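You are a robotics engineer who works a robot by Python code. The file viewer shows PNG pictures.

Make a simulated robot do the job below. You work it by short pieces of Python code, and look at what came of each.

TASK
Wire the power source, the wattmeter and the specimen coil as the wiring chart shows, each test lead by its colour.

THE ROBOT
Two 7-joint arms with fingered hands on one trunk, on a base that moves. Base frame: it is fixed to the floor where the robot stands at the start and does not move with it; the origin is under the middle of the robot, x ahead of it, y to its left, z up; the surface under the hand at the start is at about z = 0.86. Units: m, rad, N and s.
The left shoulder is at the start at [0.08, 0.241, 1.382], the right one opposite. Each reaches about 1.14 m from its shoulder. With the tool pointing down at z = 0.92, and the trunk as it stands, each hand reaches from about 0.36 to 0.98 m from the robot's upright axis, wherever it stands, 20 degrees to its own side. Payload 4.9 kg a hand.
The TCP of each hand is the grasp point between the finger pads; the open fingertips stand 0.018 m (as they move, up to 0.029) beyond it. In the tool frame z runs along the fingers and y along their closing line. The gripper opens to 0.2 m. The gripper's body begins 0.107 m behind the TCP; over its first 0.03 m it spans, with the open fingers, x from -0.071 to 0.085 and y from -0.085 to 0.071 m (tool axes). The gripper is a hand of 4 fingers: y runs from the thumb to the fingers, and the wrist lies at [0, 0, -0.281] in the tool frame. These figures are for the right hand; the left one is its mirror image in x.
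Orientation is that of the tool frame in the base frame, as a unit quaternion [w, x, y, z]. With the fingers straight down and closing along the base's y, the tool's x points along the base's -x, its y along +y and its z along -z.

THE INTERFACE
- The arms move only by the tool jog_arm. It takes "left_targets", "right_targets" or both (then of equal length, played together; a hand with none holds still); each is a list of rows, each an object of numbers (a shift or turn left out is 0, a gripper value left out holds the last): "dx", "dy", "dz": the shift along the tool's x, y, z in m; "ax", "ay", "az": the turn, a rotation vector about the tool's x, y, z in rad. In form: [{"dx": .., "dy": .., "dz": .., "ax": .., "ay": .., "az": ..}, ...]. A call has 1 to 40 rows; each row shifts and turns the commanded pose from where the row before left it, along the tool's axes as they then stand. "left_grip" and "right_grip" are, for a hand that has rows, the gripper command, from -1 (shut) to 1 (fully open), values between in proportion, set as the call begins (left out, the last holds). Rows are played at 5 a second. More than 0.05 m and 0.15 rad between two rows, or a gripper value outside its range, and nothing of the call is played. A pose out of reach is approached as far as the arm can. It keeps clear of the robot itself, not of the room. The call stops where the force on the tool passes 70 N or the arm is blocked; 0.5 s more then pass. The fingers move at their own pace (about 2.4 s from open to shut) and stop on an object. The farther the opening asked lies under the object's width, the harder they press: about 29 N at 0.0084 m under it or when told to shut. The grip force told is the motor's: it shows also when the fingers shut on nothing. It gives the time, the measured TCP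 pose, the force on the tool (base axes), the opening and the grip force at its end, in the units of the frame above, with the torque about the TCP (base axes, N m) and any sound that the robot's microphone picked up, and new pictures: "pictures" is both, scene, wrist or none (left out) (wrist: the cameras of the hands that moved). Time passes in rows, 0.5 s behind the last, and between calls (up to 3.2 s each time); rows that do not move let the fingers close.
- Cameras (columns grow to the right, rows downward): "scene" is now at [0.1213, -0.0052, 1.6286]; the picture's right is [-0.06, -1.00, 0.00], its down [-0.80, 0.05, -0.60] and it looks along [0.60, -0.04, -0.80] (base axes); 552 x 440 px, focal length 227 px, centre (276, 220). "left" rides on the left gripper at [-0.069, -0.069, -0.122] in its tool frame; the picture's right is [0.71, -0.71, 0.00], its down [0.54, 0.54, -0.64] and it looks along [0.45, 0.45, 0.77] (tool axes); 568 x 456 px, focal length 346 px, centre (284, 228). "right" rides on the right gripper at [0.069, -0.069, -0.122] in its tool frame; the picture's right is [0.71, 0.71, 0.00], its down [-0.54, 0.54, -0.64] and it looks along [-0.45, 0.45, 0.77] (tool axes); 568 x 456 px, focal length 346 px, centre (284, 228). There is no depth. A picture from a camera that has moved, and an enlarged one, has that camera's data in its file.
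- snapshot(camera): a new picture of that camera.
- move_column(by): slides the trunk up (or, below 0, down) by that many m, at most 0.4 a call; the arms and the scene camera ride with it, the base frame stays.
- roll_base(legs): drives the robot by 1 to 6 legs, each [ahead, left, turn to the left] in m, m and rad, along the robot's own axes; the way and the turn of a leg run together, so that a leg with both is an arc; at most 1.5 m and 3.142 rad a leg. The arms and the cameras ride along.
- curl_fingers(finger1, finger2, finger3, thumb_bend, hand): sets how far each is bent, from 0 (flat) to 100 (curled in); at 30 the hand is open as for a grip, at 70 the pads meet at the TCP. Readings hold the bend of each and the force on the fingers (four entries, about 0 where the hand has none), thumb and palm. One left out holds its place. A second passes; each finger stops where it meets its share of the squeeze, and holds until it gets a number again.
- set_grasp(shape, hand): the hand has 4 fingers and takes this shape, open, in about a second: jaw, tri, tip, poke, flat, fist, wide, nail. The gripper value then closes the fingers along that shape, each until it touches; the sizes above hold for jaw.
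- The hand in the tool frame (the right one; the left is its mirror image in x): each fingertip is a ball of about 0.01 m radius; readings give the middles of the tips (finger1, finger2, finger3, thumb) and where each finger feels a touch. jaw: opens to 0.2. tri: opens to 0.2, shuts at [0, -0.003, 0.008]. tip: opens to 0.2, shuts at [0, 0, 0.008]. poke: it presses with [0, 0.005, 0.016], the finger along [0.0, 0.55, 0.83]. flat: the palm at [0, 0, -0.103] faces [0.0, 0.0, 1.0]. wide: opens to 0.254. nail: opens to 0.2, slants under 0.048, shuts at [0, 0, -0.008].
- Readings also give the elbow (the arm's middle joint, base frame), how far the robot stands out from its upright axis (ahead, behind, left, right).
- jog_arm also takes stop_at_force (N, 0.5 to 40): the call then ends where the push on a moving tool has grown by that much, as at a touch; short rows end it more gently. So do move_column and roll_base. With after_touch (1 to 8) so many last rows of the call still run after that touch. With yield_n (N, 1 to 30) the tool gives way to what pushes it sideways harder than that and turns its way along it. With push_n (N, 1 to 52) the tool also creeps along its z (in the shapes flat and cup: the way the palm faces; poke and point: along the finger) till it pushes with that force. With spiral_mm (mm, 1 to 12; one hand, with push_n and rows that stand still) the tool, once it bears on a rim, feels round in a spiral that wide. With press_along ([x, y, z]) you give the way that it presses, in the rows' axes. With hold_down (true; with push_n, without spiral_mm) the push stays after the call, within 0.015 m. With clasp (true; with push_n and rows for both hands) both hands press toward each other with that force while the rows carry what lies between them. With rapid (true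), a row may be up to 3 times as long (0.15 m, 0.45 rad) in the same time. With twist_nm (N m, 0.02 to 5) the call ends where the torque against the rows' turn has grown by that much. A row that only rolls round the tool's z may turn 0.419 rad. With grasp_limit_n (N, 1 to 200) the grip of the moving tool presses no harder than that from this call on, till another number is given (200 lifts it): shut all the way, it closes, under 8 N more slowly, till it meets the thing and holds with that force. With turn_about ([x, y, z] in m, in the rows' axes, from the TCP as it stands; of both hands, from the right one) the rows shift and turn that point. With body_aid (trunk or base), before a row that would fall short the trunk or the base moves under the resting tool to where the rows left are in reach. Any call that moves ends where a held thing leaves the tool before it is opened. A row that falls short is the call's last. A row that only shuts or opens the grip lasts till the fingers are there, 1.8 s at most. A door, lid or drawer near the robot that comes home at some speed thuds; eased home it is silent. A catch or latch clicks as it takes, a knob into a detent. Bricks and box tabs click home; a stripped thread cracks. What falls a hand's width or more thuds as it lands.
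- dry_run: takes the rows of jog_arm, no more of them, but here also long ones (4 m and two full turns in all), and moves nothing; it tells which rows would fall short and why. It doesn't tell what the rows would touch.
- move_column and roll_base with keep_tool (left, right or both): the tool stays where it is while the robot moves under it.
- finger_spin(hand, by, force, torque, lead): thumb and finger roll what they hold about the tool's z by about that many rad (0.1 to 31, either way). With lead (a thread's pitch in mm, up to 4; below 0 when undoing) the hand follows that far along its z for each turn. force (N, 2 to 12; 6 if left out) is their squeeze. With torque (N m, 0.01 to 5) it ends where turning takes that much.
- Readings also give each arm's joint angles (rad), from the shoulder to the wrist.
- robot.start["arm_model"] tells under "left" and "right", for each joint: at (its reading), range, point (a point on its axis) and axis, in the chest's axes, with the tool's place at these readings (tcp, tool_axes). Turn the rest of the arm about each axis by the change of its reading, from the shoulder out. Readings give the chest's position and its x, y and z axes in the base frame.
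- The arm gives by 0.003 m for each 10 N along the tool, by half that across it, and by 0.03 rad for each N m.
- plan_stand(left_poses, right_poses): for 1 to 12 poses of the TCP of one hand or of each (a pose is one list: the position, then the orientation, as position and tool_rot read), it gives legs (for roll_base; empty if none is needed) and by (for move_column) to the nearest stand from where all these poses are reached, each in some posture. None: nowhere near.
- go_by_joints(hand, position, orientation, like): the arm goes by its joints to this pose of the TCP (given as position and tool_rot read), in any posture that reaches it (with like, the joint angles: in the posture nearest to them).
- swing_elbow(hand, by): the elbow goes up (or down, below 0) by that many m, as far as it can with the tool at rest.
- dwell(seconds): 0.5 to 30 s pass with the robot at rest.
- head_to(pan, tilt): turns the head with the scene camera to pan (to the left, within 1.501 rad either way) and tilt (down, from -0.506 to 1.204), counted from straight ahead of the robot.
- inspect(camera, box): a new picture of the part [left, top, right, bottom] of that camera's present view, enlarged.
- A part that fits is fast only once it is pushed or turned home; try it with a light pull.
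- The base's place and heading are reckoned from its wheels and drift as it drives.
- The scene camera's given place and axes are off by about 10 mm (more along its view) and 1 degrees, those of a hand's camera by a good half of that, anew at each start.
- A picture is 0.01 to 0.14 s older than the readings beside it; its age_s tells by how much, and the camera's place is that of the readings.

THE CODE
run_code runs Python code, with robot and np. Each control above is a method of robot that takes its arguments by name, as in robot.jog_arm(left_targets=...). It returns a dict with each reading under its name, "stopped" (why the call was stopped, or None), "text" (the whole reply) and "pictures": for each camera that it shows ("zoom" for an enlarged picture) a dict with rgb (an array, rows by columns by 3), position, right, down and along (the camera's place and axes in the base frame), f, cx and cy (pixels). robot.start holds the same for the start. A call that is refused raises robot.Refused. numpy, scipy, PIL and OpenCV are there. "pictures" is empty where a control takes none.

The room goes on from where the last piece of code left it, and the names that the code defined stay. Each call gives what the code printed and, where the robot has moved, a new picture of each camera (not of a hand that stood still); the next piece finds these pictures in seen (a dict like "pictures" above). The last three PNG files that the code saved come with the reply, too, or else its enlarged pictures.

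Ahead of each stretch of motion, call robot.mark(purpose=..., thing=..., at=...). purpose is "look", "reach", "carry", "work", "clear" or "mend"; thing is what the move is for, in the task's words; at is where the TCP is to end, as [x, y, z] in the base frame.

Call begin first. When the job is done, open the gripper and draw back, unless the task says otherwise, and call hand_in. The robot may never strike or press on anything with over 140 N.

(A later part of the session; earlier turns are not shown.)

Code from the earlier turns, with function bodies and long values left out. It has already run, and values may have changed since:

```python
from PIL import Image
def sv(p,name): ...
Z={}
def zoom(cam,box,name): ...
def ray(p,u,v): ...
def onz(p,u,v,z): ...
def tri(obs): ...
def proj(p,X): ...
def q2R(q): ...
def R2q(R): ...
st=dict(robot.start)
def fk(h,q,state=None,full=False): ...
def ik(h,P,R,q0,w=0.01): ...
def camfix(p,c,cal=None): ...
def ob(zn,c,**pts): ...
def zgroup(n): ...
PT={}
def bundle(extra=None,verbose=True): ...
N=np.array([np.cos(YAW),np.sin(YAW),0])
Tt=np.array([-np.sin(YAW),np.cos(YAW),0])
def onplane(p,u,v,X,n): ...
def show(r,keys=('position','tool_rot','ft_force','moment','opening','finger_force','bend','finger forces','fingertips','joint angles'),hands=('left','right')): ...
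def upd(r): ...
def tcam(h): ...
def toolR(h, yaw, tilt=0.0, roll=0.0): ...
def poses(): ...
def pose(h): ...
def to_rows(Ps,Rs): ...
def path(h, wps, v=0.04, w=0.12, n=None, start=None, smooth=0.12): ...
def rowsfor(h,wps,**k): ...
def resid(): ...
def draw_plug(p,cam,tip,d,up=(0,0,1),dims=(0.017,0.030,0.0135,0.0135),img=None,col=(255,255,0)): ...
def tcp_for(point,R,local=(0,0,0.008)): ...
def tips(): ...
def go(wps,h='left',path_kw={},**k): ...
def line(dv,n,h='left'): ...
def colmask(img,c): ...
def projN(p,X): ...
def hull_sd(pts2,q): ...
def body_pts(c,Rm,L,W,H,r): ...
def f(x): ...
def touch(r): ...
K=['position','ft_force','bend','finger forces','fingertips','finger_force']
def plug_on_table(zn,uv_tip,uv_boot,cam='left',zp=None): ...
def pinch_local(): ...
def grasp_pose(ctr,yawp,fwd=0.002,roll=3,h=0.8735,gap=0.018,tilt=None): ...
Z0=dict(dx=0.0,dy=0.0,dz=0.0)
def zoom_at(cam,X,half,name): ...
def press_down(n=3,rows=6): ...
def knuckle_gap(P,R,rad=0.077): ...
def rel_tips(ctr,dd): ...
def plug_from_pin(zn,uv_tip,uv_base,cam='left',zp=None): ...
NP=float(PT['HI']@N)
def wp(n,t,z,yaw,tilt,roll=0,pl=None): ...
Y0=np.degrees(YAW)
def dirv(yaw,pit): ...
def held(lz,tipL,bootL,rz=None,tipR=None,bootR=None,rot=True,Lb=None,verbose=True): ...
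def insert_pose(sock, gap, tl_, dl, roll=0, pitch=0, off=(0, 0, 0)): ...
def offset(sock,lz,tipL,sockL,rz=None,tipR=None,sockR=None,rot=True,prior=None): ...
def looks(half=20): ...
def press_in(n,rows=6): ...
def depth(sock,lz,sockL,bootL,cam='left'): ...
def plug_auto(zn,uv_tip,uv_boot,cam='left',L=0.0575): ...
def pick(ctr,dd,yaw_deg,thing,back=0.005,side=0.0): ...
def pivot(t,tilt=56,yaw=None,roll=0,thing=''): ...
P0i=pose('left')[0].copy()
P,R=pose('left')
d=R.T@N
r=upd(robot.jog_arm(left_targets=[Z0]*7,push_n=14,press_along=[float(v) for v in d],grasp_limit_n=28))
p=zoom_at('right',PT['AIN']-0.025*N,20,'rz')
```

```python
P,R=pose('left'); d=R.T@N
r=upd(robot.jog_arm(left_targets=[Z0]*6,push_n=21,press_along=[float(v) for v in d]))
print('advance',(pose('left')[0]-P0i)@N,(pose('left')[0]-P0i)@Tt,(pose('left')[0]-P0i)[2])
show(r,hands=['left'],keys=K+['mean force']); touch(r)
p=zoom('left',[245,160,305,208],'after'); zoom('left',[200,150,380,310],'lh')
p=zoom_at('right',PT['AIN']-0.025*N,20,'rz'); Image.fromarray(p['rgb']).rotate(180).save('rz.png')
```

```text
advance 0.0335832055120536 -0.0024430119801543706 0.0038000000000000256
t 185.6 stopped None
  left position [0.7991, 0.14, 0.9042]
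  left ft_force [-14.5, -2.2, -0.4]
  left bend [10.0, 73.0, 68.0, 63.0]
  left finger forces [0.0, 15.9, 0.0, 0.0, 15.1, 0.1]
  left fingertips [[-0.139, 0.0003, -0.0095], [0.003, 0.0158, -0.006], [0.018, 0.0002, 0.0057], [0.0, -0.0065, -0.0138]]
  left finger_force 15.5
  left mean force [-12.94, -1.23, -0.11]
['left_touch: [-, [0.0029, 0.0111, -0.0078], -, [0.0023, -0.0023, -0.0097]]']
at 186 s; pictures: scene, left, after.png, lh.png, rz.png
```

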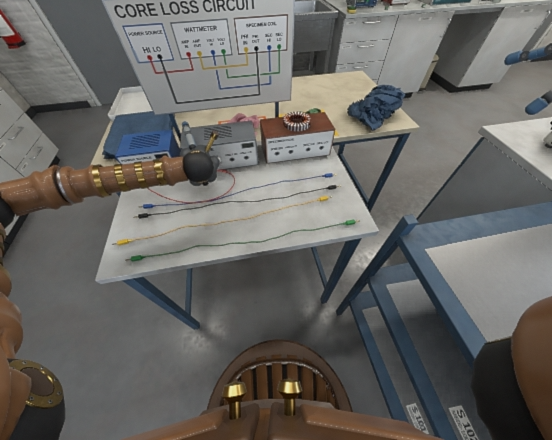

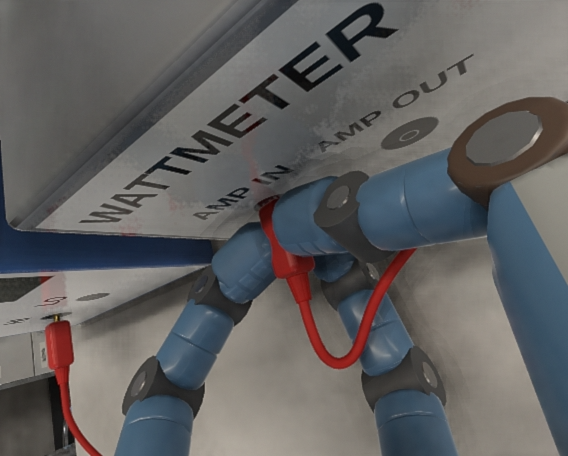

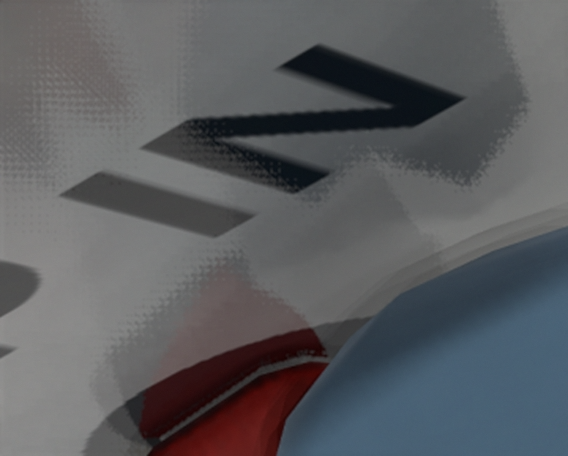

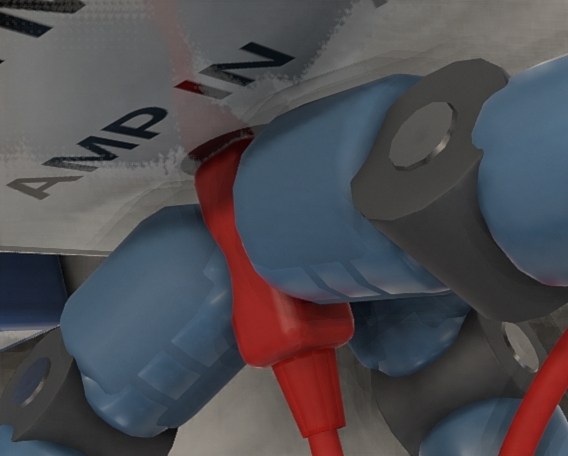

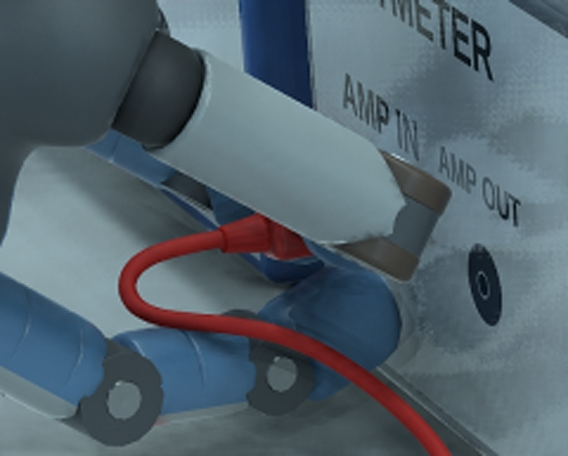

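```python
a=camfix(Z['lh'],'left'); s=proj(a,PT['AIN'])+[0,-5]; depth('AIN','lh',s,(324,431))
robot.mark(purpose='work',thing='red test lead in AMP IN (light pull to check)',at=list(map(float,pose('left')[0]-0.007*N)))
r=upd(robot.jog_arm(left_targets=line(-0.007*N,4)+[Z0]*2))
print('advance',(pose('left')[0]-P0i)@N); show(r,hands=['left'],keys=K+['mean force']); touch(r)
zoom('left',[200,150,380,310],'lh')
p=zoom_at('right',PT['AIN']-0.025*N,20,'rz'); Image.fromarray(p['rgb']).rotate(180).save('rz.png')
```

```text
boot end 0.0400 before the panel, side -0.0003 -> pin in by 0.0173 sock px err [ 0. -5.]
advance 0.033624474233519386
t 186.9 stopped None
  left position [0.7991, 0.1403, 0.9051]
  left ft_force [0.0, -0.5, -1.2]
  left bend [10.0, 72.0, 68.0, 63.0]
  left finger forces [0.1, 11.7, 0.0, 0.0, 11.6, 0.1]
  left fingertips [[-0.139, 0.0003, -0.0095], [0.0023, 0.0158, -0.0056], [0.018, 0.0002, 0.0057], [0.0002, -0.0084, -0.012]]
  left finger_force 11.8
  left mean force [-0.77, -0.2, -0.62]
['left_touch: [-, [0.0012, 0.011, -0.007], -, [-0.0002, -0.0024, -0.0109]]']
at 187 s; pictures: scene, lh.png, rz.png
```

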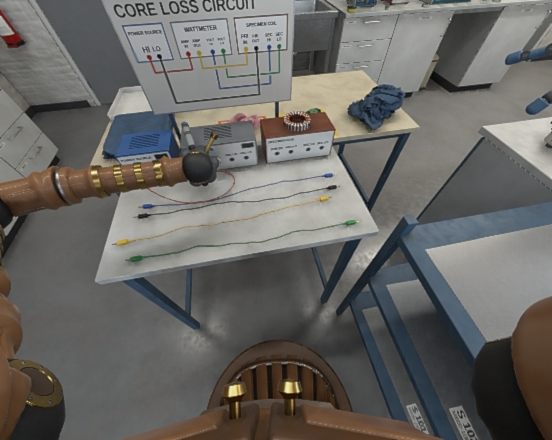

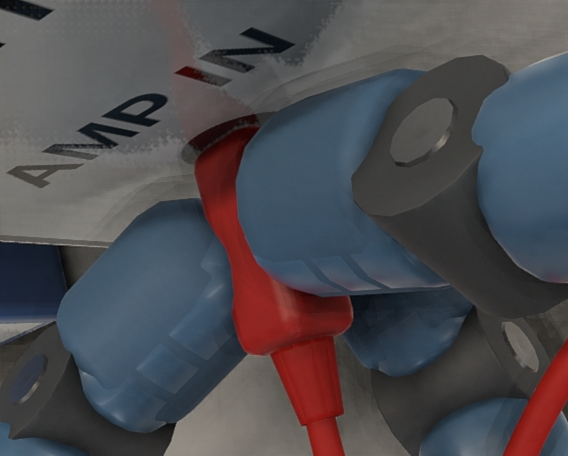

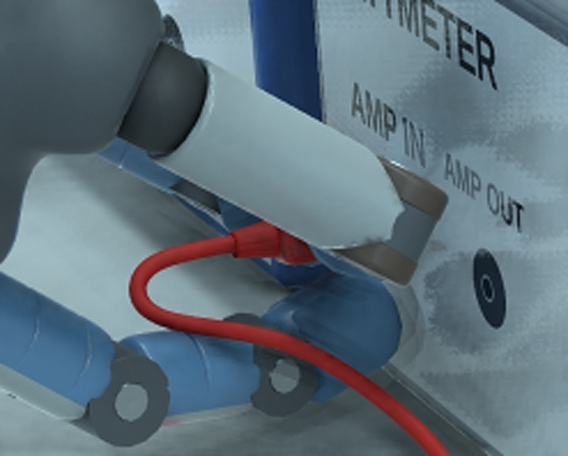

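```python
robot.mark(purpose='work',thing='red test lead in AMP IN (light pull to check)',at=list(map(float,pose('left')[0]-0.012*N)))
r=upd(robot.jog_arm(left_targets=[Z0]*2+line(-0.012*N,5),grasp_limit_n=4,stop_at_force=6))
print('advance',(pose('left')[0]-P0i)@N); show(r,hands=['left'],keys=K+['mean force']); touch(r)
zoom('left',[200,150,380,310],'lh')
p=zoom_at('right',PT['AIN']-0.025*N,20,'rz'); Image.fromarray(p['rgb']).rotate(180).save('rz.png')
```

```text
advance 0.023480175873443348
t 188.8 stopped None
  left position [0.7889, 0.14, 0.9035]
  left ft_force [4.3, 0.5, 0.3]
  left bend [10.0, 72.0, 68.0, 62.0]
  left finger forces [0.0, 4.3, 0.0, 0.0, 5.3, 0.1]
  left fingertips [[-0.139, 0.0003, -0.0095], [-0.0001, 0.0166, -0.0044], [0.018, 0.0002, 0.0057], [-0.0007, -0.0104, -0.0113]]
  left finger_force 5.0
['left_touch: [-, [0.0, 0.0102, -0.0057], -, [0.0003, -0.0036, -0.0092]]']
at 189 s; pictures: scene, left, lh.png, rz.png
```

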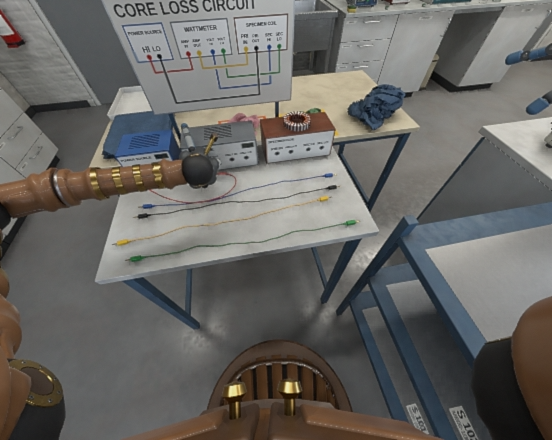

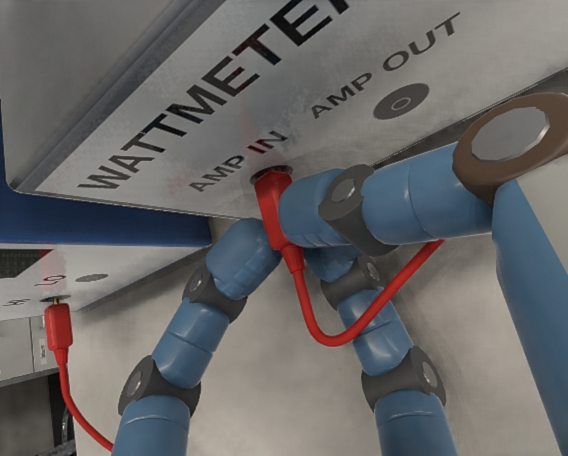

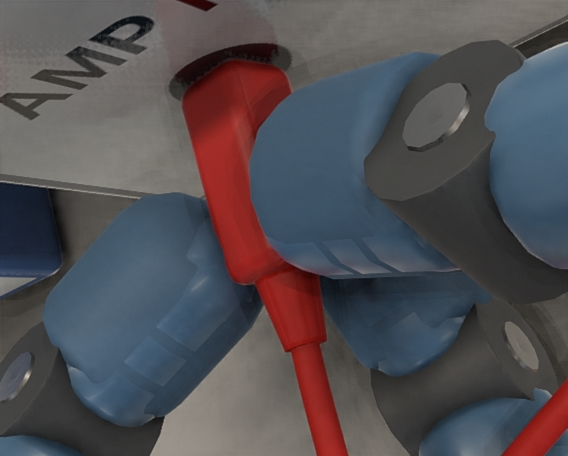

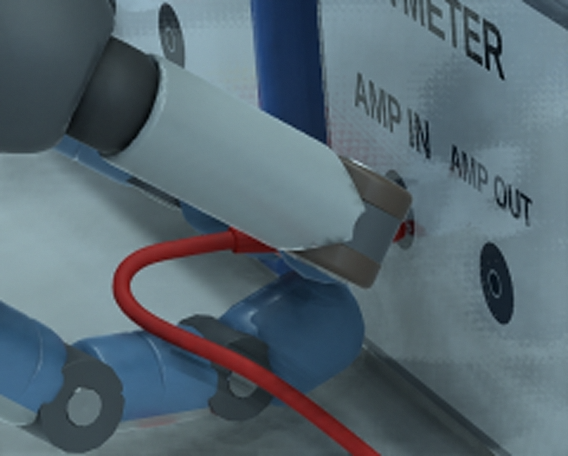

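```python
P,R=pose('left')
W1=(P-0.035*N+[0,0,0.006],R); W2=(P-0.075*N+0.012*Tt+[0,0,0.018],R)
robot.mark(purpose='clear',thing='red test lead in AMP IN',at=list(map(float,W2[0])))
r=upd(robot.curl_fingers(finger2=60,thumb_bend=57,hand='left'))
show(r,hands=['left'],keys=K); touch(r)
r=go([W1,W2],path_kw=dict(v=0.015),grasp_limit_n=25)
show(r,hands=['left'],keys=K); touch(r); print(tips())
p=zoom_at('right',PT['AIN']-0.06*N,45,'rz'); Image.fromarray(p['rgb']).rotate(180).save('rz.png')
```

```text
t 190.1 stopped None
  left position [0.7862, 0.1391, 0.9041]
  left ft_force [0.4, -1.2, -0.3]
  left bend [10.0, 68.0, 69.0, 60.0]
  left finger forces [0.0, 0.0, 0.0, 0.1, 0.0, 0.0]
  left fingertips [[-0.139, 0.0003, -0.0095], [0.0008, 0.0242, -0.001], [0.0137, 0.0009, 0.0063], [0.0005, -0.0257, 0.0002]]
  left finger_force 0.1
[]
rows 8 stopped None err [-0.0008 -0.0002  0.0007] [-0.001 -0.    -0.003] F [-0.3, -0.1, 0.1]
t 192.0 stopped None
  left position [0.7122, 0.1414, 0.9222]
  left ft_force [-0.3, -0.1, 0.1]
  left bend [10.0, 60.0, 67.0, 56.0]
  left finger forces [0.1, 0.0, 0.0, 0.0, 0.1, 0.0]
  left fingertips [[-0.139, 0.0003, -0.0095], [0.0, 0.0357, 0.008], [0.0156, -0.0005, 0.0095], [0.0002, -0.045, 0.0095]]
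  left finger_force 0.0
[]
[array([0.7822, 0.1678, 1.0397]), array([0.7063, 0.1771, 0.9171]), array([0.7109, 0.1402, 0.904 ]), array([0.7344, 0.1015, 0.9168])]
at 192 s; pictures: scene, left, rz.png
```

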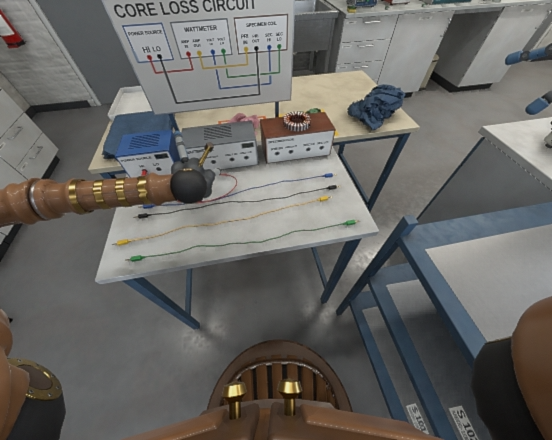

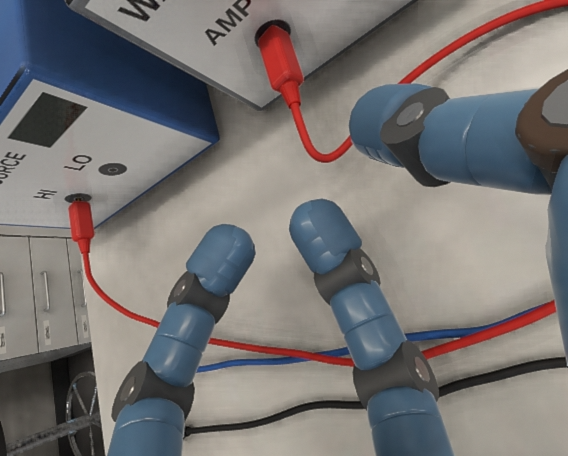

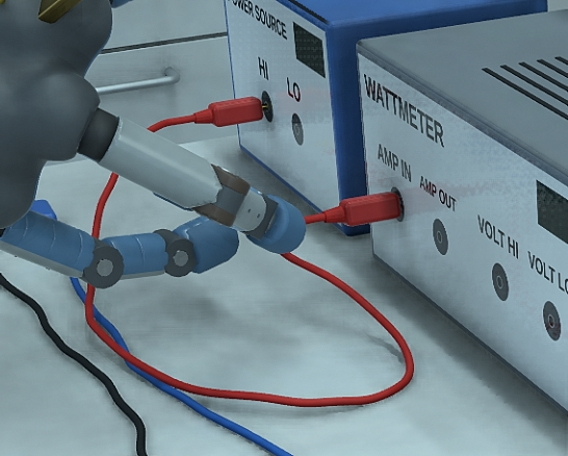

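```python
pj=np.array([0,0,0.007]); yh=Y0-6
Wf=wp(NP-0.027,0.226,0.9035,yh,52,pl=pj)
robot.mark(purpose='mend',thing='red test lead plug in POWER HI (not yet home)',at=list(map(float,Wf[0])))
r=upd(robot.curl_fingers(finger3=64,hand='left'))
ws=[wp(NP-0.085,0.09,0.955,Y0+4,52,pl=pj),wp(NP-0.065,0.243,0.958,yh,52,pl=pj),wp(NP-0.055,0.245,0.912,yh,52,pl=pj)]
r=go(ws,path_kw=dict(v=0.025))
show(r,hands=['left'],keys=K); touch(r); print(tips(),knuckle_gap(*Wf))
p=zoom_at('right',PT['HI']-0.05*N,30,'rz'); Image.fromarray(p['rgb']).rotate(180).save('rz.png')
```

```text
rows 13 stopped None err [ 0.0014  0.0006 -0.0001] [-0.002  0.001  0.003] F [-0.3, -1.2, 0.0]
t 196.1 stopped None
  left position [0.7173, 0.348, 0.9162]
  left ft_force [-0.3, -1.2, 0.0]
  left bend [10.0, 60.0, 64.0, 57.0]
  left finger forces [0.0, 0.0, 0.0, 0.2, 0.0, 0.0]
  left fingertips [[-0.139, 0.0003, -0.0095], [0.0, 0.0357, 0.008], [0.0255, 0.0004, 0.0083], [0.0002, -0.045, 0.0095]]
  left finger_force 0.0
[]
[array([0.7954, 0.3514, 1.0315]), array([0.7223, 0.3839, 0.9112]), array([0.7081, 0.348 , 0.891 ]), array([0.7263, 0.3033, 0.9103])] 0.05049460176383415
at 196 s; pictures: scene, left, rz.png
```

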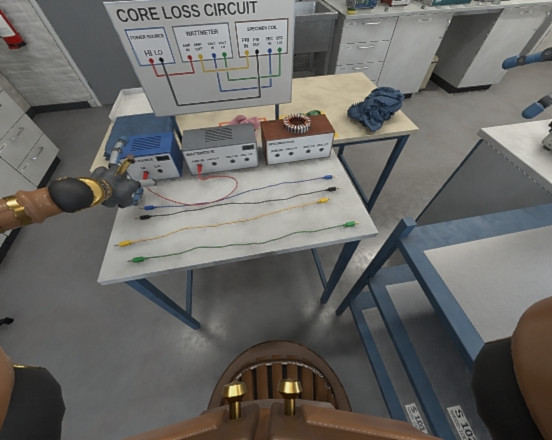

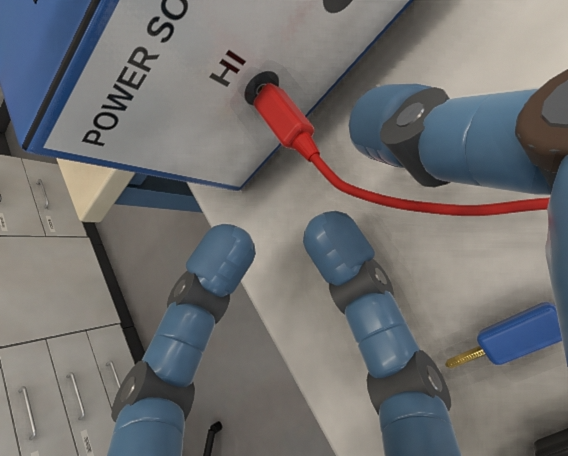

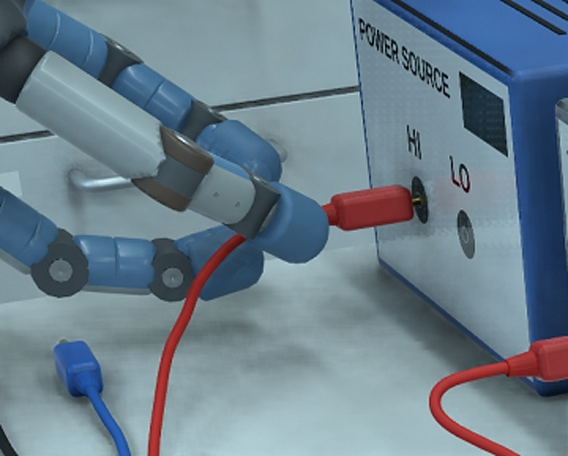

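```python
p=robot.snapshot(camera='left')['pictures']['left']; a=camfix(p,'left')
print(proj(a,PT['HI']), proj(a,PT['HI']-0.0444*N), onplane(a,262,89,PT['HI'],N)-PT['HI'])
zoom('left',[230,60,340,170],'lh')
```

```text
[263.5332  95.7968] [315.2264 164.222 ] [ 0.0003 -0.0023  0.0036]
at 196 s; pictures: lh.png
```

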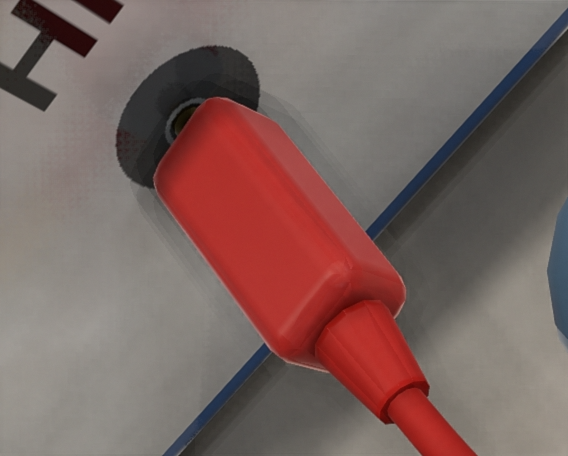

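```python
Wf=wp(NP-0.026,0.2255,0.9045,yh,52,pl=pj)
robot.mark(purpose='mend',thing='red test lead plug in POWER HI (not yet home)',at=list(map(float,Wf[0])))
r=go([wp(NP-0.040,0.235,0.904,yh,52,pl=pj),Wf],path_kw=dict(v=0.008))
r=upd(robot.curl_fingers(finger2=74,thumb_bend=74,hand='left'))
show(r,hands=['left'],keys=K); touch(r); print([np.round([(t-PT['HI'])@N,(t-PT['HI'])@Tt,t[2]],4) for t in tips()])
zoom('left',[200,130,380,290],'lh')
p=zoom_at('right',PT['HI']-0.03*N,20,'rz'); Image.fromarray(p['rgb']).rotate(180).save('rz.png')
```

```text
rows 7 stopped None err [-0.0003 -0.0004 -0.0015] [-0.001  0.001 -0.005] F [-0.4, 0.2, 0.0]
t 199.2 stopped None
  left position [0.7471, 0.3319, 0.9072]
  left ft_force [0.6, -2.8, -0.1]
  left bend [10.0, 67.0, 64.0, 69.0]
  left finger forces [0.0, 4.1, 0.0, 0.0, 6.8, 0.1]
  left fingertips [[-0.139, 0.0003, -0.0095], [0.0002, 0.0174, 0.0082], [0.0255, 0.0004, 0.0083], [-0.0004, -0.0112, 0.0073]]
  left finger_force 5.9
['left_touch: [-, [-0.0016, 0.0099, 0.0088], -, [0.0009, -0.0023, 0.0072]]']
[array([ 0.0461, -0.0093,  1.0225]), array([-0.0234,  0.0155,  0.902 ]), array([-0.0407,  0.0003,  0.882 ]), array([-0.0269, -0.0129,  0.903 ])]
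at 199 s; pictures: scene, left, lh.png, rz.png
```

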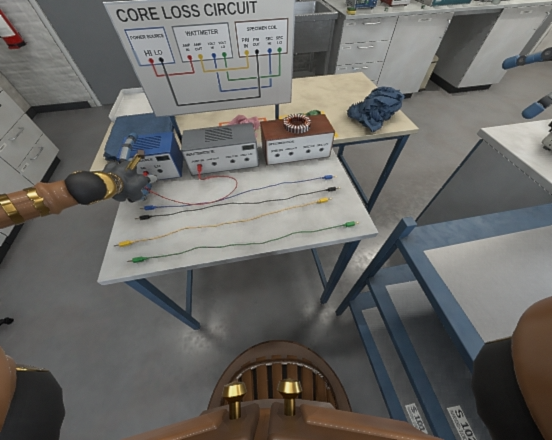

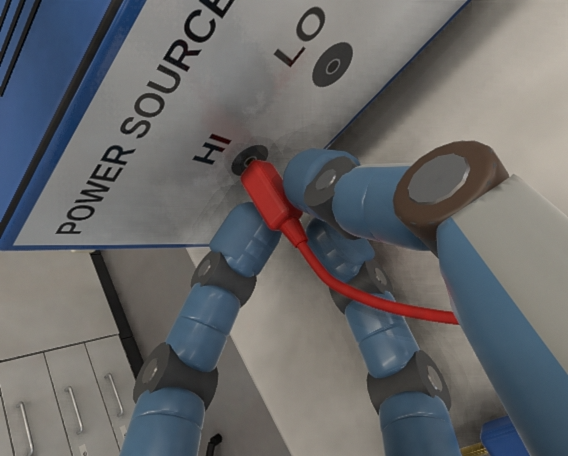

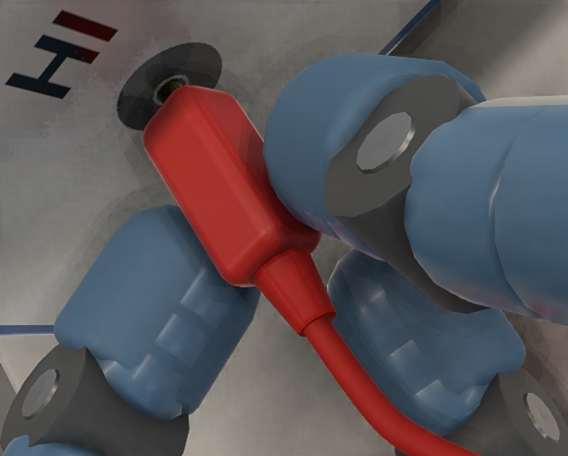

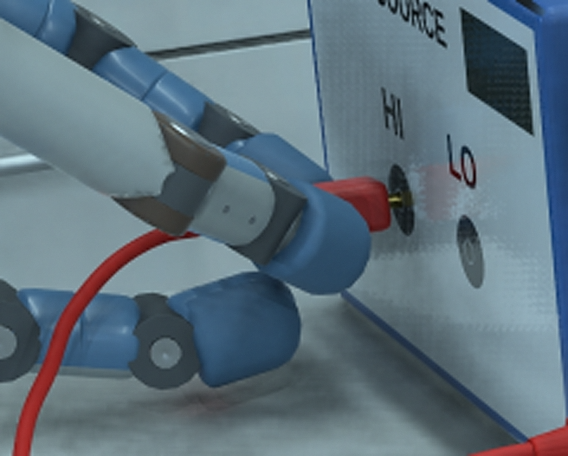

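```python
r=upd(robot.curl_fingers(finger2=80,thumb_bend=80,hand='left'))
show(r,hands=['left'],keys=K); touch(r)
P0i=pose('left')[0].copy()
if min(r['left_finger forces'][1],r['left_finger forces'][4])>11:
    robot.mark(purpose='mend',thing='press red plug home in POWER HI',at=list(map(float,P0i+0.006*N)))
    r=upd(robot.jog_arm(left_targets=line(0.016*N,8),stop_at_force=19))
    print('advance',(pose('left')[0]-P0i)@N); show(r,hands=['left'],keys=K); touch(r)
zoom('left',[200,130,380,290],'lh')
p=zoom_at('right',PT['HI']-0.03*N,20,'rz'); Image.fromarray(p['rgb']).rotate(180).save('rz.png')
```

```text
t 200.1 stopped None
  left position [0.747, 0.3281, 0.9085]
  left ft_force [2.5, -5.9, -0.5]
  left bend [10.0, 65.0, 64.0, 69.0]
  left finger forces [0.1, 12.2, 0.0, 0.1, 18.1, 0.1]
  left fingertips [[-0.139, 0.0003, -0.0095], [0.0012, 0.0199, 0.0105], [0.0255, 0.0004, 0.0083], [0.0, -0.0072, 0.0052]]
  left finger_force 15.3
['left_touch: [-, [-0.0005, 0.0129, 0.0084], -, [0.0009, -0.0007, 0.0061]]']
advance 0.004729610034542873
t 202.2 stopped stopped in row 8 (left hand): the force on the tool changed by as much as was asked; the commanded pose now lies on the row's line, as far along as the tool got
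  left position [0.7519, 0.3272, 0.9086]
  left ft_force [-3.2, -3.9, 0.5]
  left bend [10.0, 65.0, 64.0, 69.0]
  left finger forces [0.1, 14.0, 0.0, 0.0, 17.5, 0.0]
  left fingertips [[-0.139, 0.0003, -0.0095], [0.0041, 0.0207, 0.0095], [0.0255, 0.0004, 0.0083], [-0.0004, -0.0048, 0.0038]]
  left finger_force 15.8
['left_touch: [-, [0.0031, 0.0139, 0.0089], -, [0.0011, 0.0009, 0.0046]]']
at 202 s; pictures: scene, left, lh.png, rz.png
```

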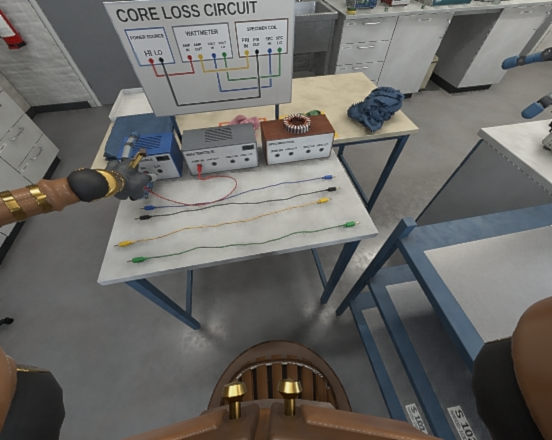

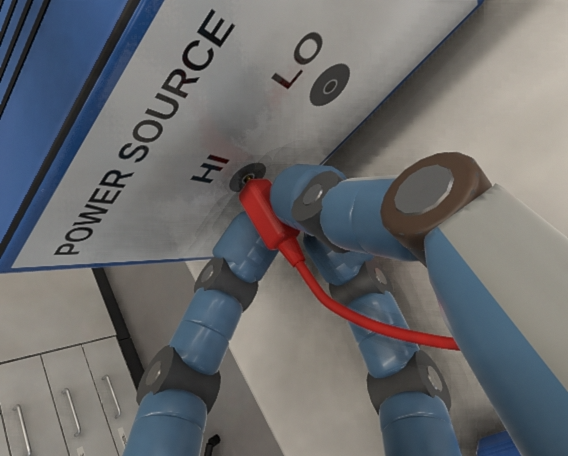

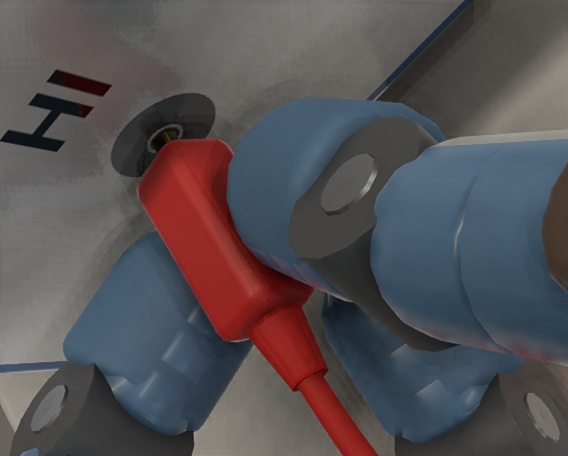

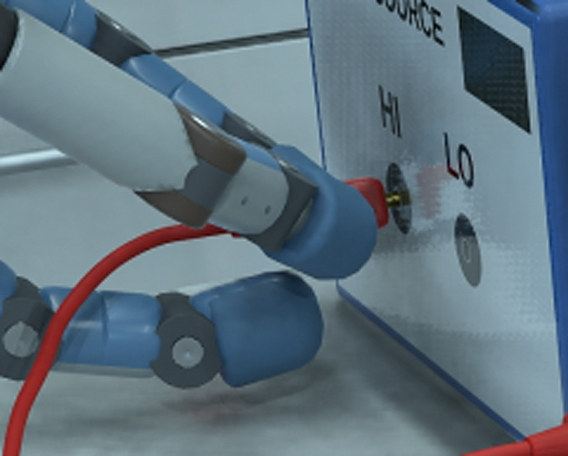

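```python
r=press_in(21,rows=9); show(r,hands=['left'],keys=K+['mean force']); touch(r)
zoom('left',[200,130,380,290],'lh')
p=zoom_at('right',PT['HI']-0.03*N,20,'rz'); Image.fromarray(p['rgb']).rotate(180).save('rz.png')
```

```text
advance 0.0129 stopped None
t 204.3 stopped None
  left position [0.7603, 0.3262, 0.9088]
  left ft_force [-15.0, -8.4, 0.8]
  left bend [10.0, 65.0, 64.0, 72.0]
  left finger forces [0.0, 14.3, 0.0, 0.0, 20.7, 0.1]
  left fingertips [[-0.139, 0.0003, -0.0095], [0.0079, 0.0214, 0.0101], [0.0255, 0.0004, 0.0083], [0.0005, -0.0033, 0.0029]]
  left finger_force 17.6
  left mean force [-13.73, -6.38, 1.34]
['left_touch: [-, [0.0049, 0.0157, 0.0081], -, [0.0022, 0.0031, 0.0047]]']
at 204 s; pictures: scene, left, lh.png, rz.png
```

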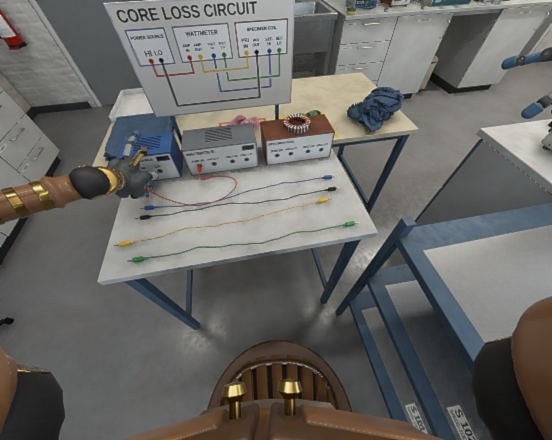

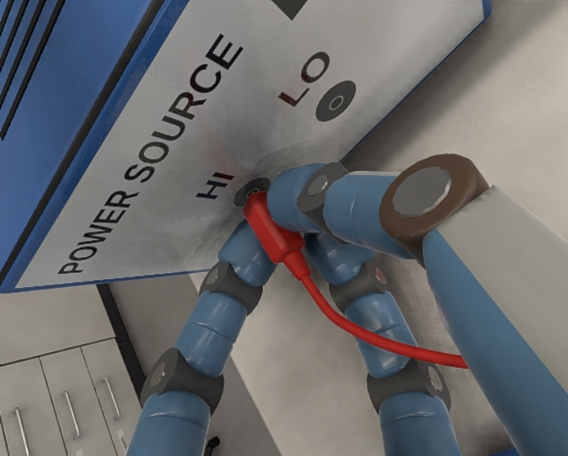

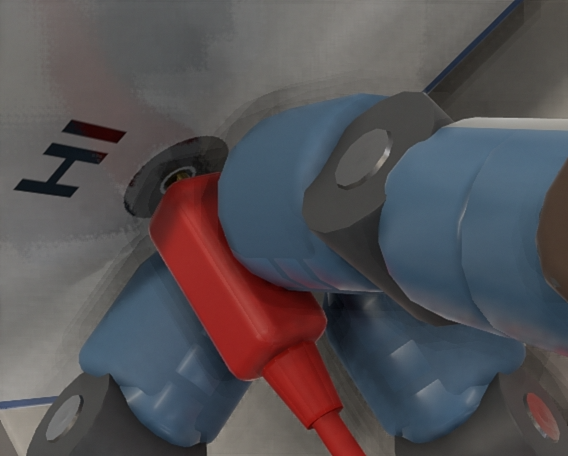

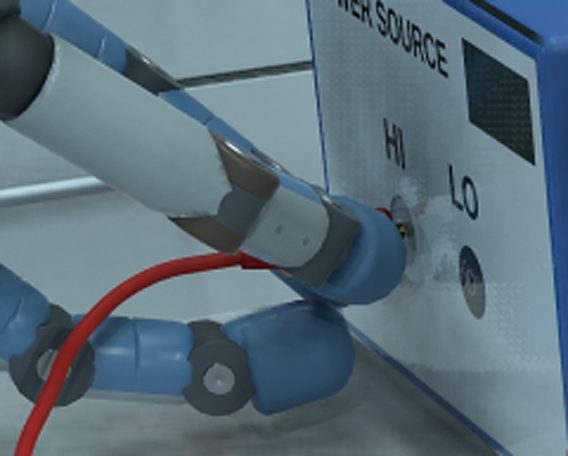

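```python
print([np.round([(t-PT['HI'])@N,(t-PT['HI'])@Tt,t[2]],4) for t in tips()])
depth('HI','lh',(177,178),(329,419))
a=camfix(Z['lh'],'left'); print(onplane(a,177,178,PT['HI'],N)-PT['HI'])
print(st['left_moment'], np.array(st['left_ft_force'])@N, np.array(st['left_ft_force'])@Tt)
p=zoom('scene',[100,130,200,210],'sc')
```

```text
[array([ 0.0597, -0.0163,  1.0233]), array([-0.014 ,  0.0123,  0.8962]), array([-0.0287, -0.0073,  0.8837]), array([-0.0178, -0.0121,  0.9066])]
boot end 0.0441 before the panel, side 0.0009 -> pin in by 0.0132 sock px err [ -2.6 -11.9]
[ 0.0003 -0.0022  0.0029]
[0.01, 0.1, 0.1] -16.012920728410126 -6.256705982036661
at 204 s; pictures: sc.png
```

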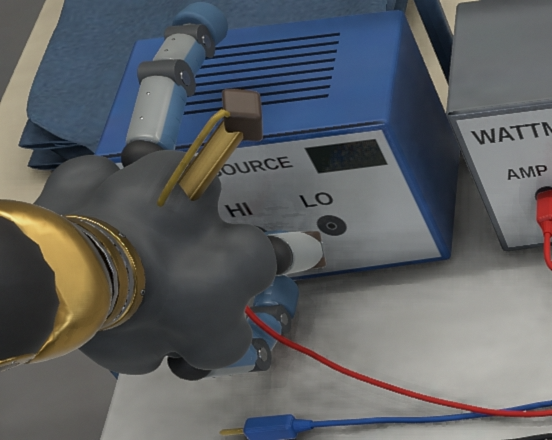

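```python
Wb=wp(NP-0.044,0.2255,0.9045,yh,52,pl=pj)
robot.mark(purpose='mend',thing='press red plug home in POWER HI (fingers behind its shoulder)',at=list(map(float,Wb[0])))
r=upd(robot.jog_arm(left_targets=line(-0.008*N,3)+[Z0],grasp_limit_n=2.5))
show(r,hands=['left'],keys=K); print([np.round([(t-PT['HI'])@N,(t-PT['HI'])@Tt,t[2]],4) for t in tips()])
P,R=pose('left'); dn=(Wb[0]-P)@N
r=upd(robot.jog_arm(left_targets=line(dn*N,6),stop_at_force=5))
show(r,hands=['left'],keys=K); touch(r); print([np.round([(t-PT['HI'])@N,(t-PT['HI'])@Tt,t[2]],4) for t in tips()])
zoom('left',[200,90,380,250],'lh')
p=zoom_at('right',PT['HI']-0.03*N,20,'rz'); Image.fromarray(p['rgb']).rotate(180).save('rz.png')
```

```text
t 205.2 stopped None
  left position [0.7577, 0.3264, 0.9087]
  left ft_force [-0.6, -5.6, 1.9]
  left bend [10.0, 64.0, 64.0, 73.0]
  left finger forces [0.0, 7.2, 0.0, 0.1, 13.3, 0.0]
  left fingertips [[-0.139, 0.0003, -0.0095], [0.0075, 0.0212, 0.0101], [0.0255, 0.0004, 0.0083], [0.0, -0.0042, 0.0031]]
  left finger_force 10.7
[array([ 0.057 , -0.0159,  1.0233]), array([-0.0162,  0.0126,  0.8964]), array([-0.0312, -0.0067,  0.8836]), array([-0.02  , -0.0125,  0.9068])]
t 206.1 stopped stopped in row 2 (left hand): the force on the tool changed by as much as was asked; the commanded pose now lies on the row's line, as far along as the tool got
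  left position [0.7567, 0.3264, 0.9076]
  left ft_force [-1.4, -3.2, 1.3]
  left bend [10.0, 64.0, 64.0, 73.0]
  left finger forces [0.0, 8.4, 0.0, 0.0, 11.6, 0.1]
  left fingertips [[-0.139, 0.0003, -0.0095], [0.0049, 0.0216, 0.0113], [0.0255, 0.0004, 0.0083], [0.0, -0.0042, 0.0031]]
  left finger_force 9.9
['left_touch: [-, [0.0045, 0.0153, 0.0098], -, [0.0027, 0.0028, 0.0046]]']
[array([ 0.0556, -0.0161,  1.0224]), array([-0.0146,  0.0129,  0.8966]), array([-0.0321, -0.0065,  0.8825]), array([-0.0209, -0.0123,  0.9057])]
at 206 s; pictures: scene, left, lh.png, rz.png
```

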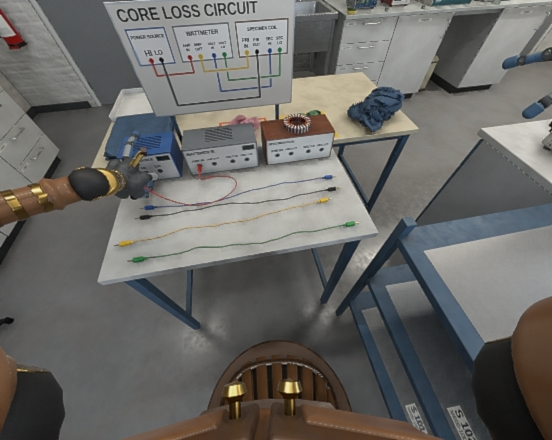

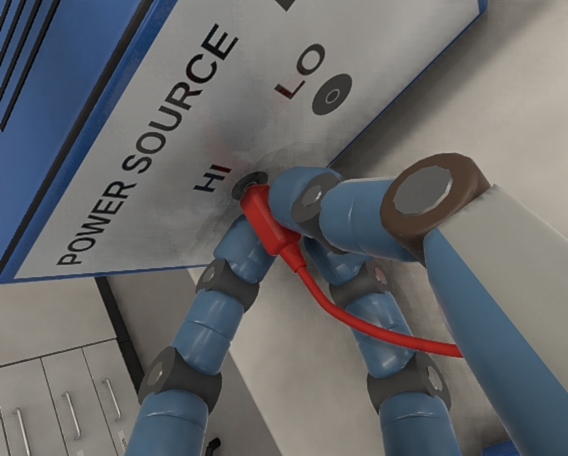

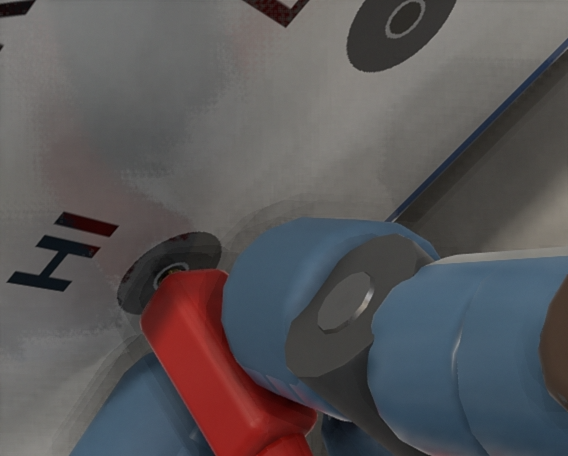

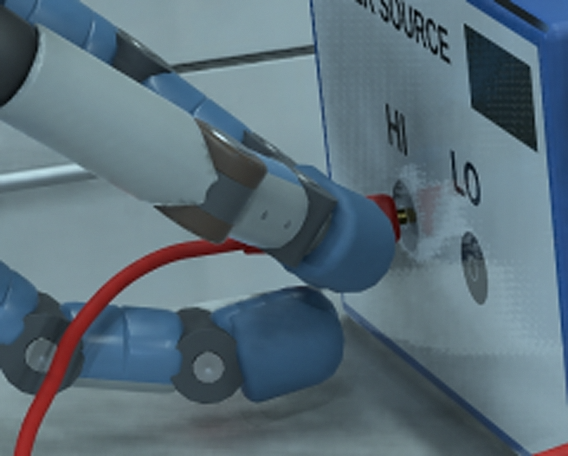

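```python
r=upd(robot.curl_fingers(finger2=62,thumb_bend=63,hand='left'))
show(r,hands=['left'],keys=K)
r=go([Wb],path_kw=dict(v=0.008),grasp_limit_n=20)
show(r,hands=['left'],keys=K)
r=upd(robot.curl_fingers(finger2=71,thumb_bend=70,hand='left'))
show(r,hands=['left'],keys=K); touch(r); print([np.round([(t-PT['HI'])@N,(t-PT['HI'])@Tt,t[2]],4) for t in tips()])
zoom('left',[200,90,380,250],'lh')
p=zoom_at('right',PT['HI']-0.03*N,20,'rz'); Image.fromarray(p['rgb']).rotate(180).save('rz.png')
```

```text
t 207.4 stopped None
  left position [0.7568, 0.3259, 0.9084]
  left ft_force [-0.6, -0.2, -0.2]
  left bend [10.0, 63.0, 64.0, 68.0]
  left finger forces [0.1, 0.0, 0.0, 0.0, 0.0, 0.1]
  left fingertips [[-0.139, 0.0003, -0.0095], [0.0038, 0.0252, 0.0107], [0.0255, 0.0004, 0.0083], [0.0003, -0.0096, 0.0053]]
  left finger_force 0.1
rows 6 stopped None err [-0.0001  0.001  -0.0002] [-0.006 -0.002 -0.003] F [-0.5, 0.5, 0.0]
t 208.9 stopped None
  left position [0.7294, 0.3306, 0.9086]
  left ft_force [-0.5, 0.5, 0.0]
  left bend [10.0, 62.0, 64.0, 63.0]
  left finger forces [0.1, 0.1, 0.0, 0.0, 0.0, 0.1]
  left fingertips [[-0.139, 0.0003, -0.0095], [0.0006, 0.0287, 0.0077], [0.0255, 0.0004, 0.0083], [0.0002, -0.0268, 0.0083]]
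  left finger_force 0.1
t 210.1 stopped None
  left position [0.7296, 0.3302, 0.9085]
  left ft_force [-0.9, 0.1, 0.2]
  left bend [10.0, 68.0, 64.0, 70.0]
  left finger forces [0.0, 0.0, 0.0, 0.0, 0.5, 0.0]
  left fingertips [[-0.139, 0.0003, -0.0095], [0.0001, 0.0149, 0.0071], [0.0255, 0.0004, 0.0083], [0.0, -0.0093, 0.0087]]
  left finger_force 0.4
['left_touch: [-, -, -, [-0.0015, -0.0012, 0.0083]]']
[array([ 0.0284, -0.0077,  1.024 ]), array([-0.0421,  0.0138,  0.904 ]), array([-0.0582,  0.0009,  0.8833]), array([-0.0434, -0.0104,  0.9032])]
at 210 s; pictures: scene, left, lh.png, rz.png
```

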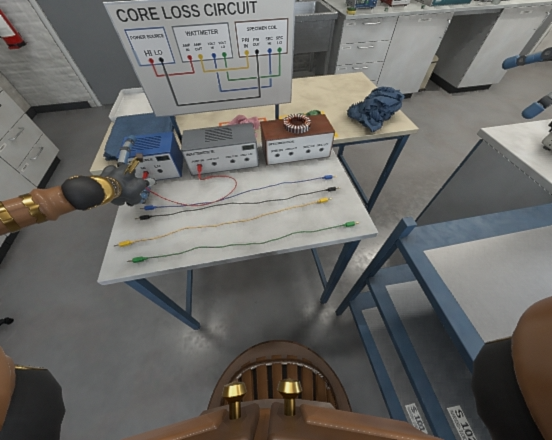

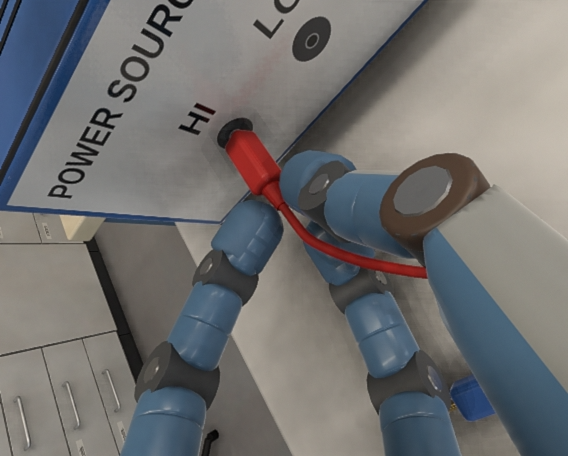

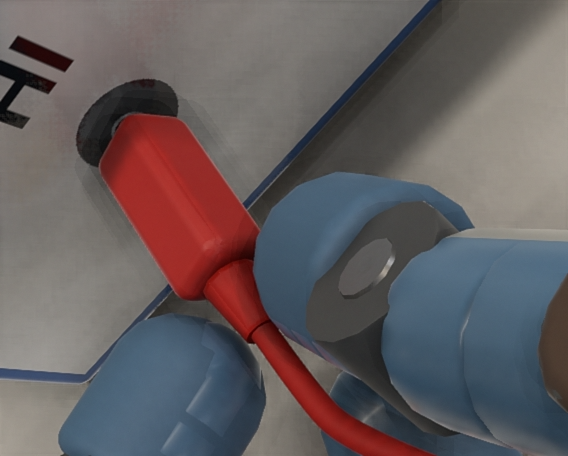

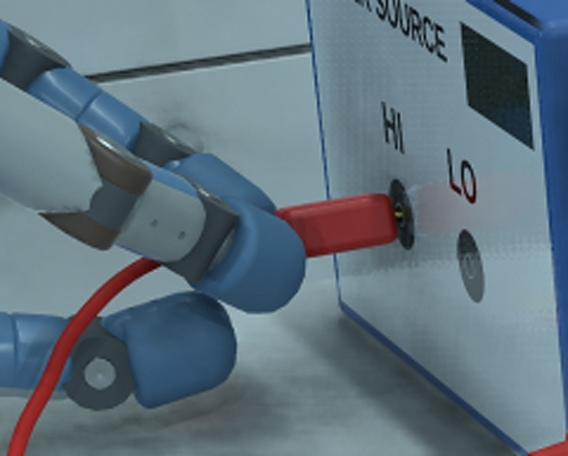

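```python
r=upd(robot.curl_fingers(finger2=78,thumb_bend=74,hand='left'))
show(r,hands=['left'],keys=K); touch(r)
P0i=pose('left')[0].copy()
robot.mark(purpose='mend',thing='press red plug home in POWER HI',at=list(map(float,P0i+0.008*N)))
r=press_in(19,rows=11); show(r,hands=['left'],keys=K+['mean force']); touch(r); print([np.round([(t-PT['HI'])@N,(t-PT['HI'])@Tt,t[2]],4) for t in tips()])
zoom('left',[200,110,380,270],'lh')
p=zoom_at('right',PT['HI']-0.03*N,20,'rz'); Image.fromarray(p['rgb']).rotate(180).save('rz.png')
```

```text
t 211.0 stopped None
  left position [0.7312, 0.3293, 0.909]
  left ft_force [2.9, -1.9, -0.2]
  left bend [10.0, 68.0, 64.0, 69.0]
  left finger forces [0.0, 9.2, 0.1, 0.0, 9.1, 0.0]
  left fingertips [[-0.139, 0.0003, -0.0095], [0.0005, 0.0137, 0.0088], [0.0255, 0.0004, 0.0083], [-0.0003, -0.0058, 0.0045]]
  left finger_force 9.2
['left_touch: [-, [-0.0025, 0.0079, 0.009], -, [-0.0001, 0.001, 0.0067]]']
advance 0.0043 stopped None
t 213.4 stopped None
  left position [0.7359, 0.3269, 0.9084]
  left ft_force [-18.0, -9.8, 1.1]
  left bend [10.0, 68.0, 64.0, 74.0]
  left finger forces [0.0, 12.1, 0.0, 0.0, 19.9, 0.1]
  left fingertips [[-0.139, 0.0003, -0.0095], [0.005, 0.0139, 0.0092], [0.0255, 0.0004, 0.0083], [-0.0005, -0.0035, 0.004]]
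  left finger_force 16.5
  left mean force [-13.88, -8.1, -0.07]
['left_touch: [-, [0.0005, 0.0102, 0.0092], -, [-0.0012, 0.0036, 0.0052]]']
[array([ 0.0352, -0.0115,  1.0232]), array([-0.0378,  0.0088,  0.8986]), array([-0.0527, -0.0034,  0.8833]), array([-0.0404, -0.0084,  0.9063])]
at 213 s; pictures: scene, left, lh.png, rz.png
```

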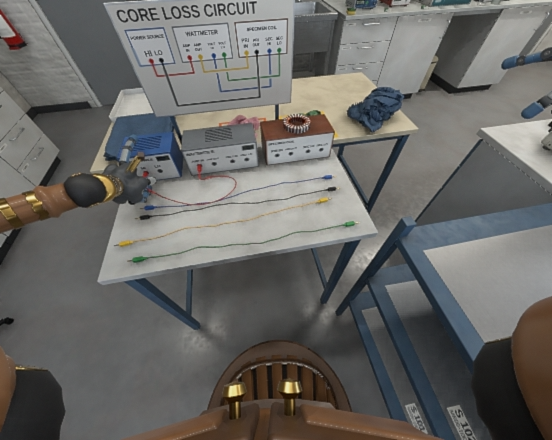

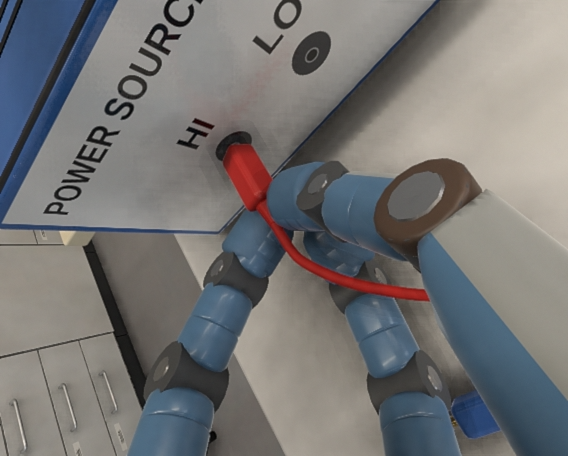

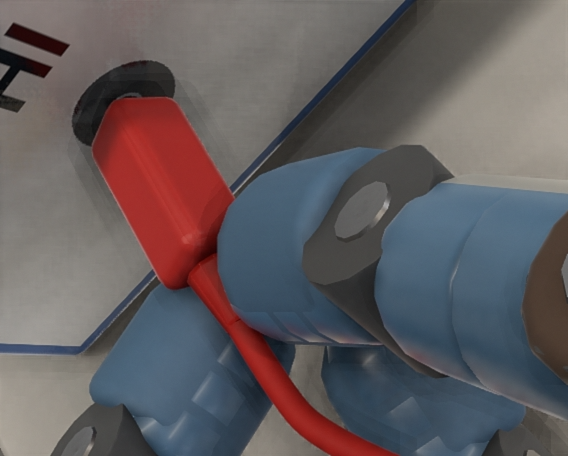

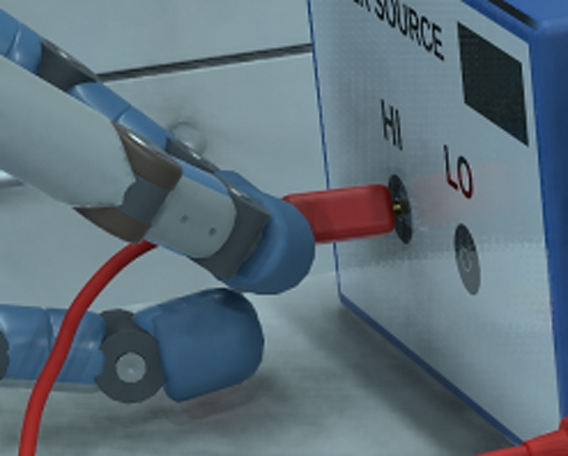

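```python
def frep(r):
    F=np.array(r['left_ft_force']); print('F n %.1f t %.1f z %.1f'%(F@N,F@Tt,F[2]),'adv %.4f'%((pose('left')[0]-P0i)@N),'fingers',r['left_finger forces'],'stopped',r['stopped'])
P,R=pose('left'); d=R.T@N
r=upd(robot.jog_arm(left_targets=line(-0.006*Tt,4)+[Z0]*4,push_n=19,press_along=[float(v) for v in d]))
frep(r); touch(r); print([np.round([(t-PT['HI'])@N,(t-PT['HI'])@Tt,t[2]],4) for t in tips()])
zoom('left',[180,110,360,270],'lh')
p=zoom_at('right',PT['HI']-0.03*N,20,'rz'); Image.fromarray(p['rgb']).rotate(180).save('rz.png')
```

```text
F n -17.3 t -2.1 z -0.2 adv 0.0084 fingers [0.0, 13.1, 0.0, 0.0, 17.8, 0.1] stopped None
['left_touch: [-, [0.0012, 0.0121, 0.0099], -, [-0.0032, 0.0038, 0.0072]]']
[array([ 0.0392, -0.0148,  1.0218]), array([-0.0342,  0.0055,  0.8961]), array([-0.0486, -0.0062,  0.8819]), array([-0.0379, -0.0077,  0.906 ])]
at 215 s; pictures: scene, left, lh.png, rz.png
```

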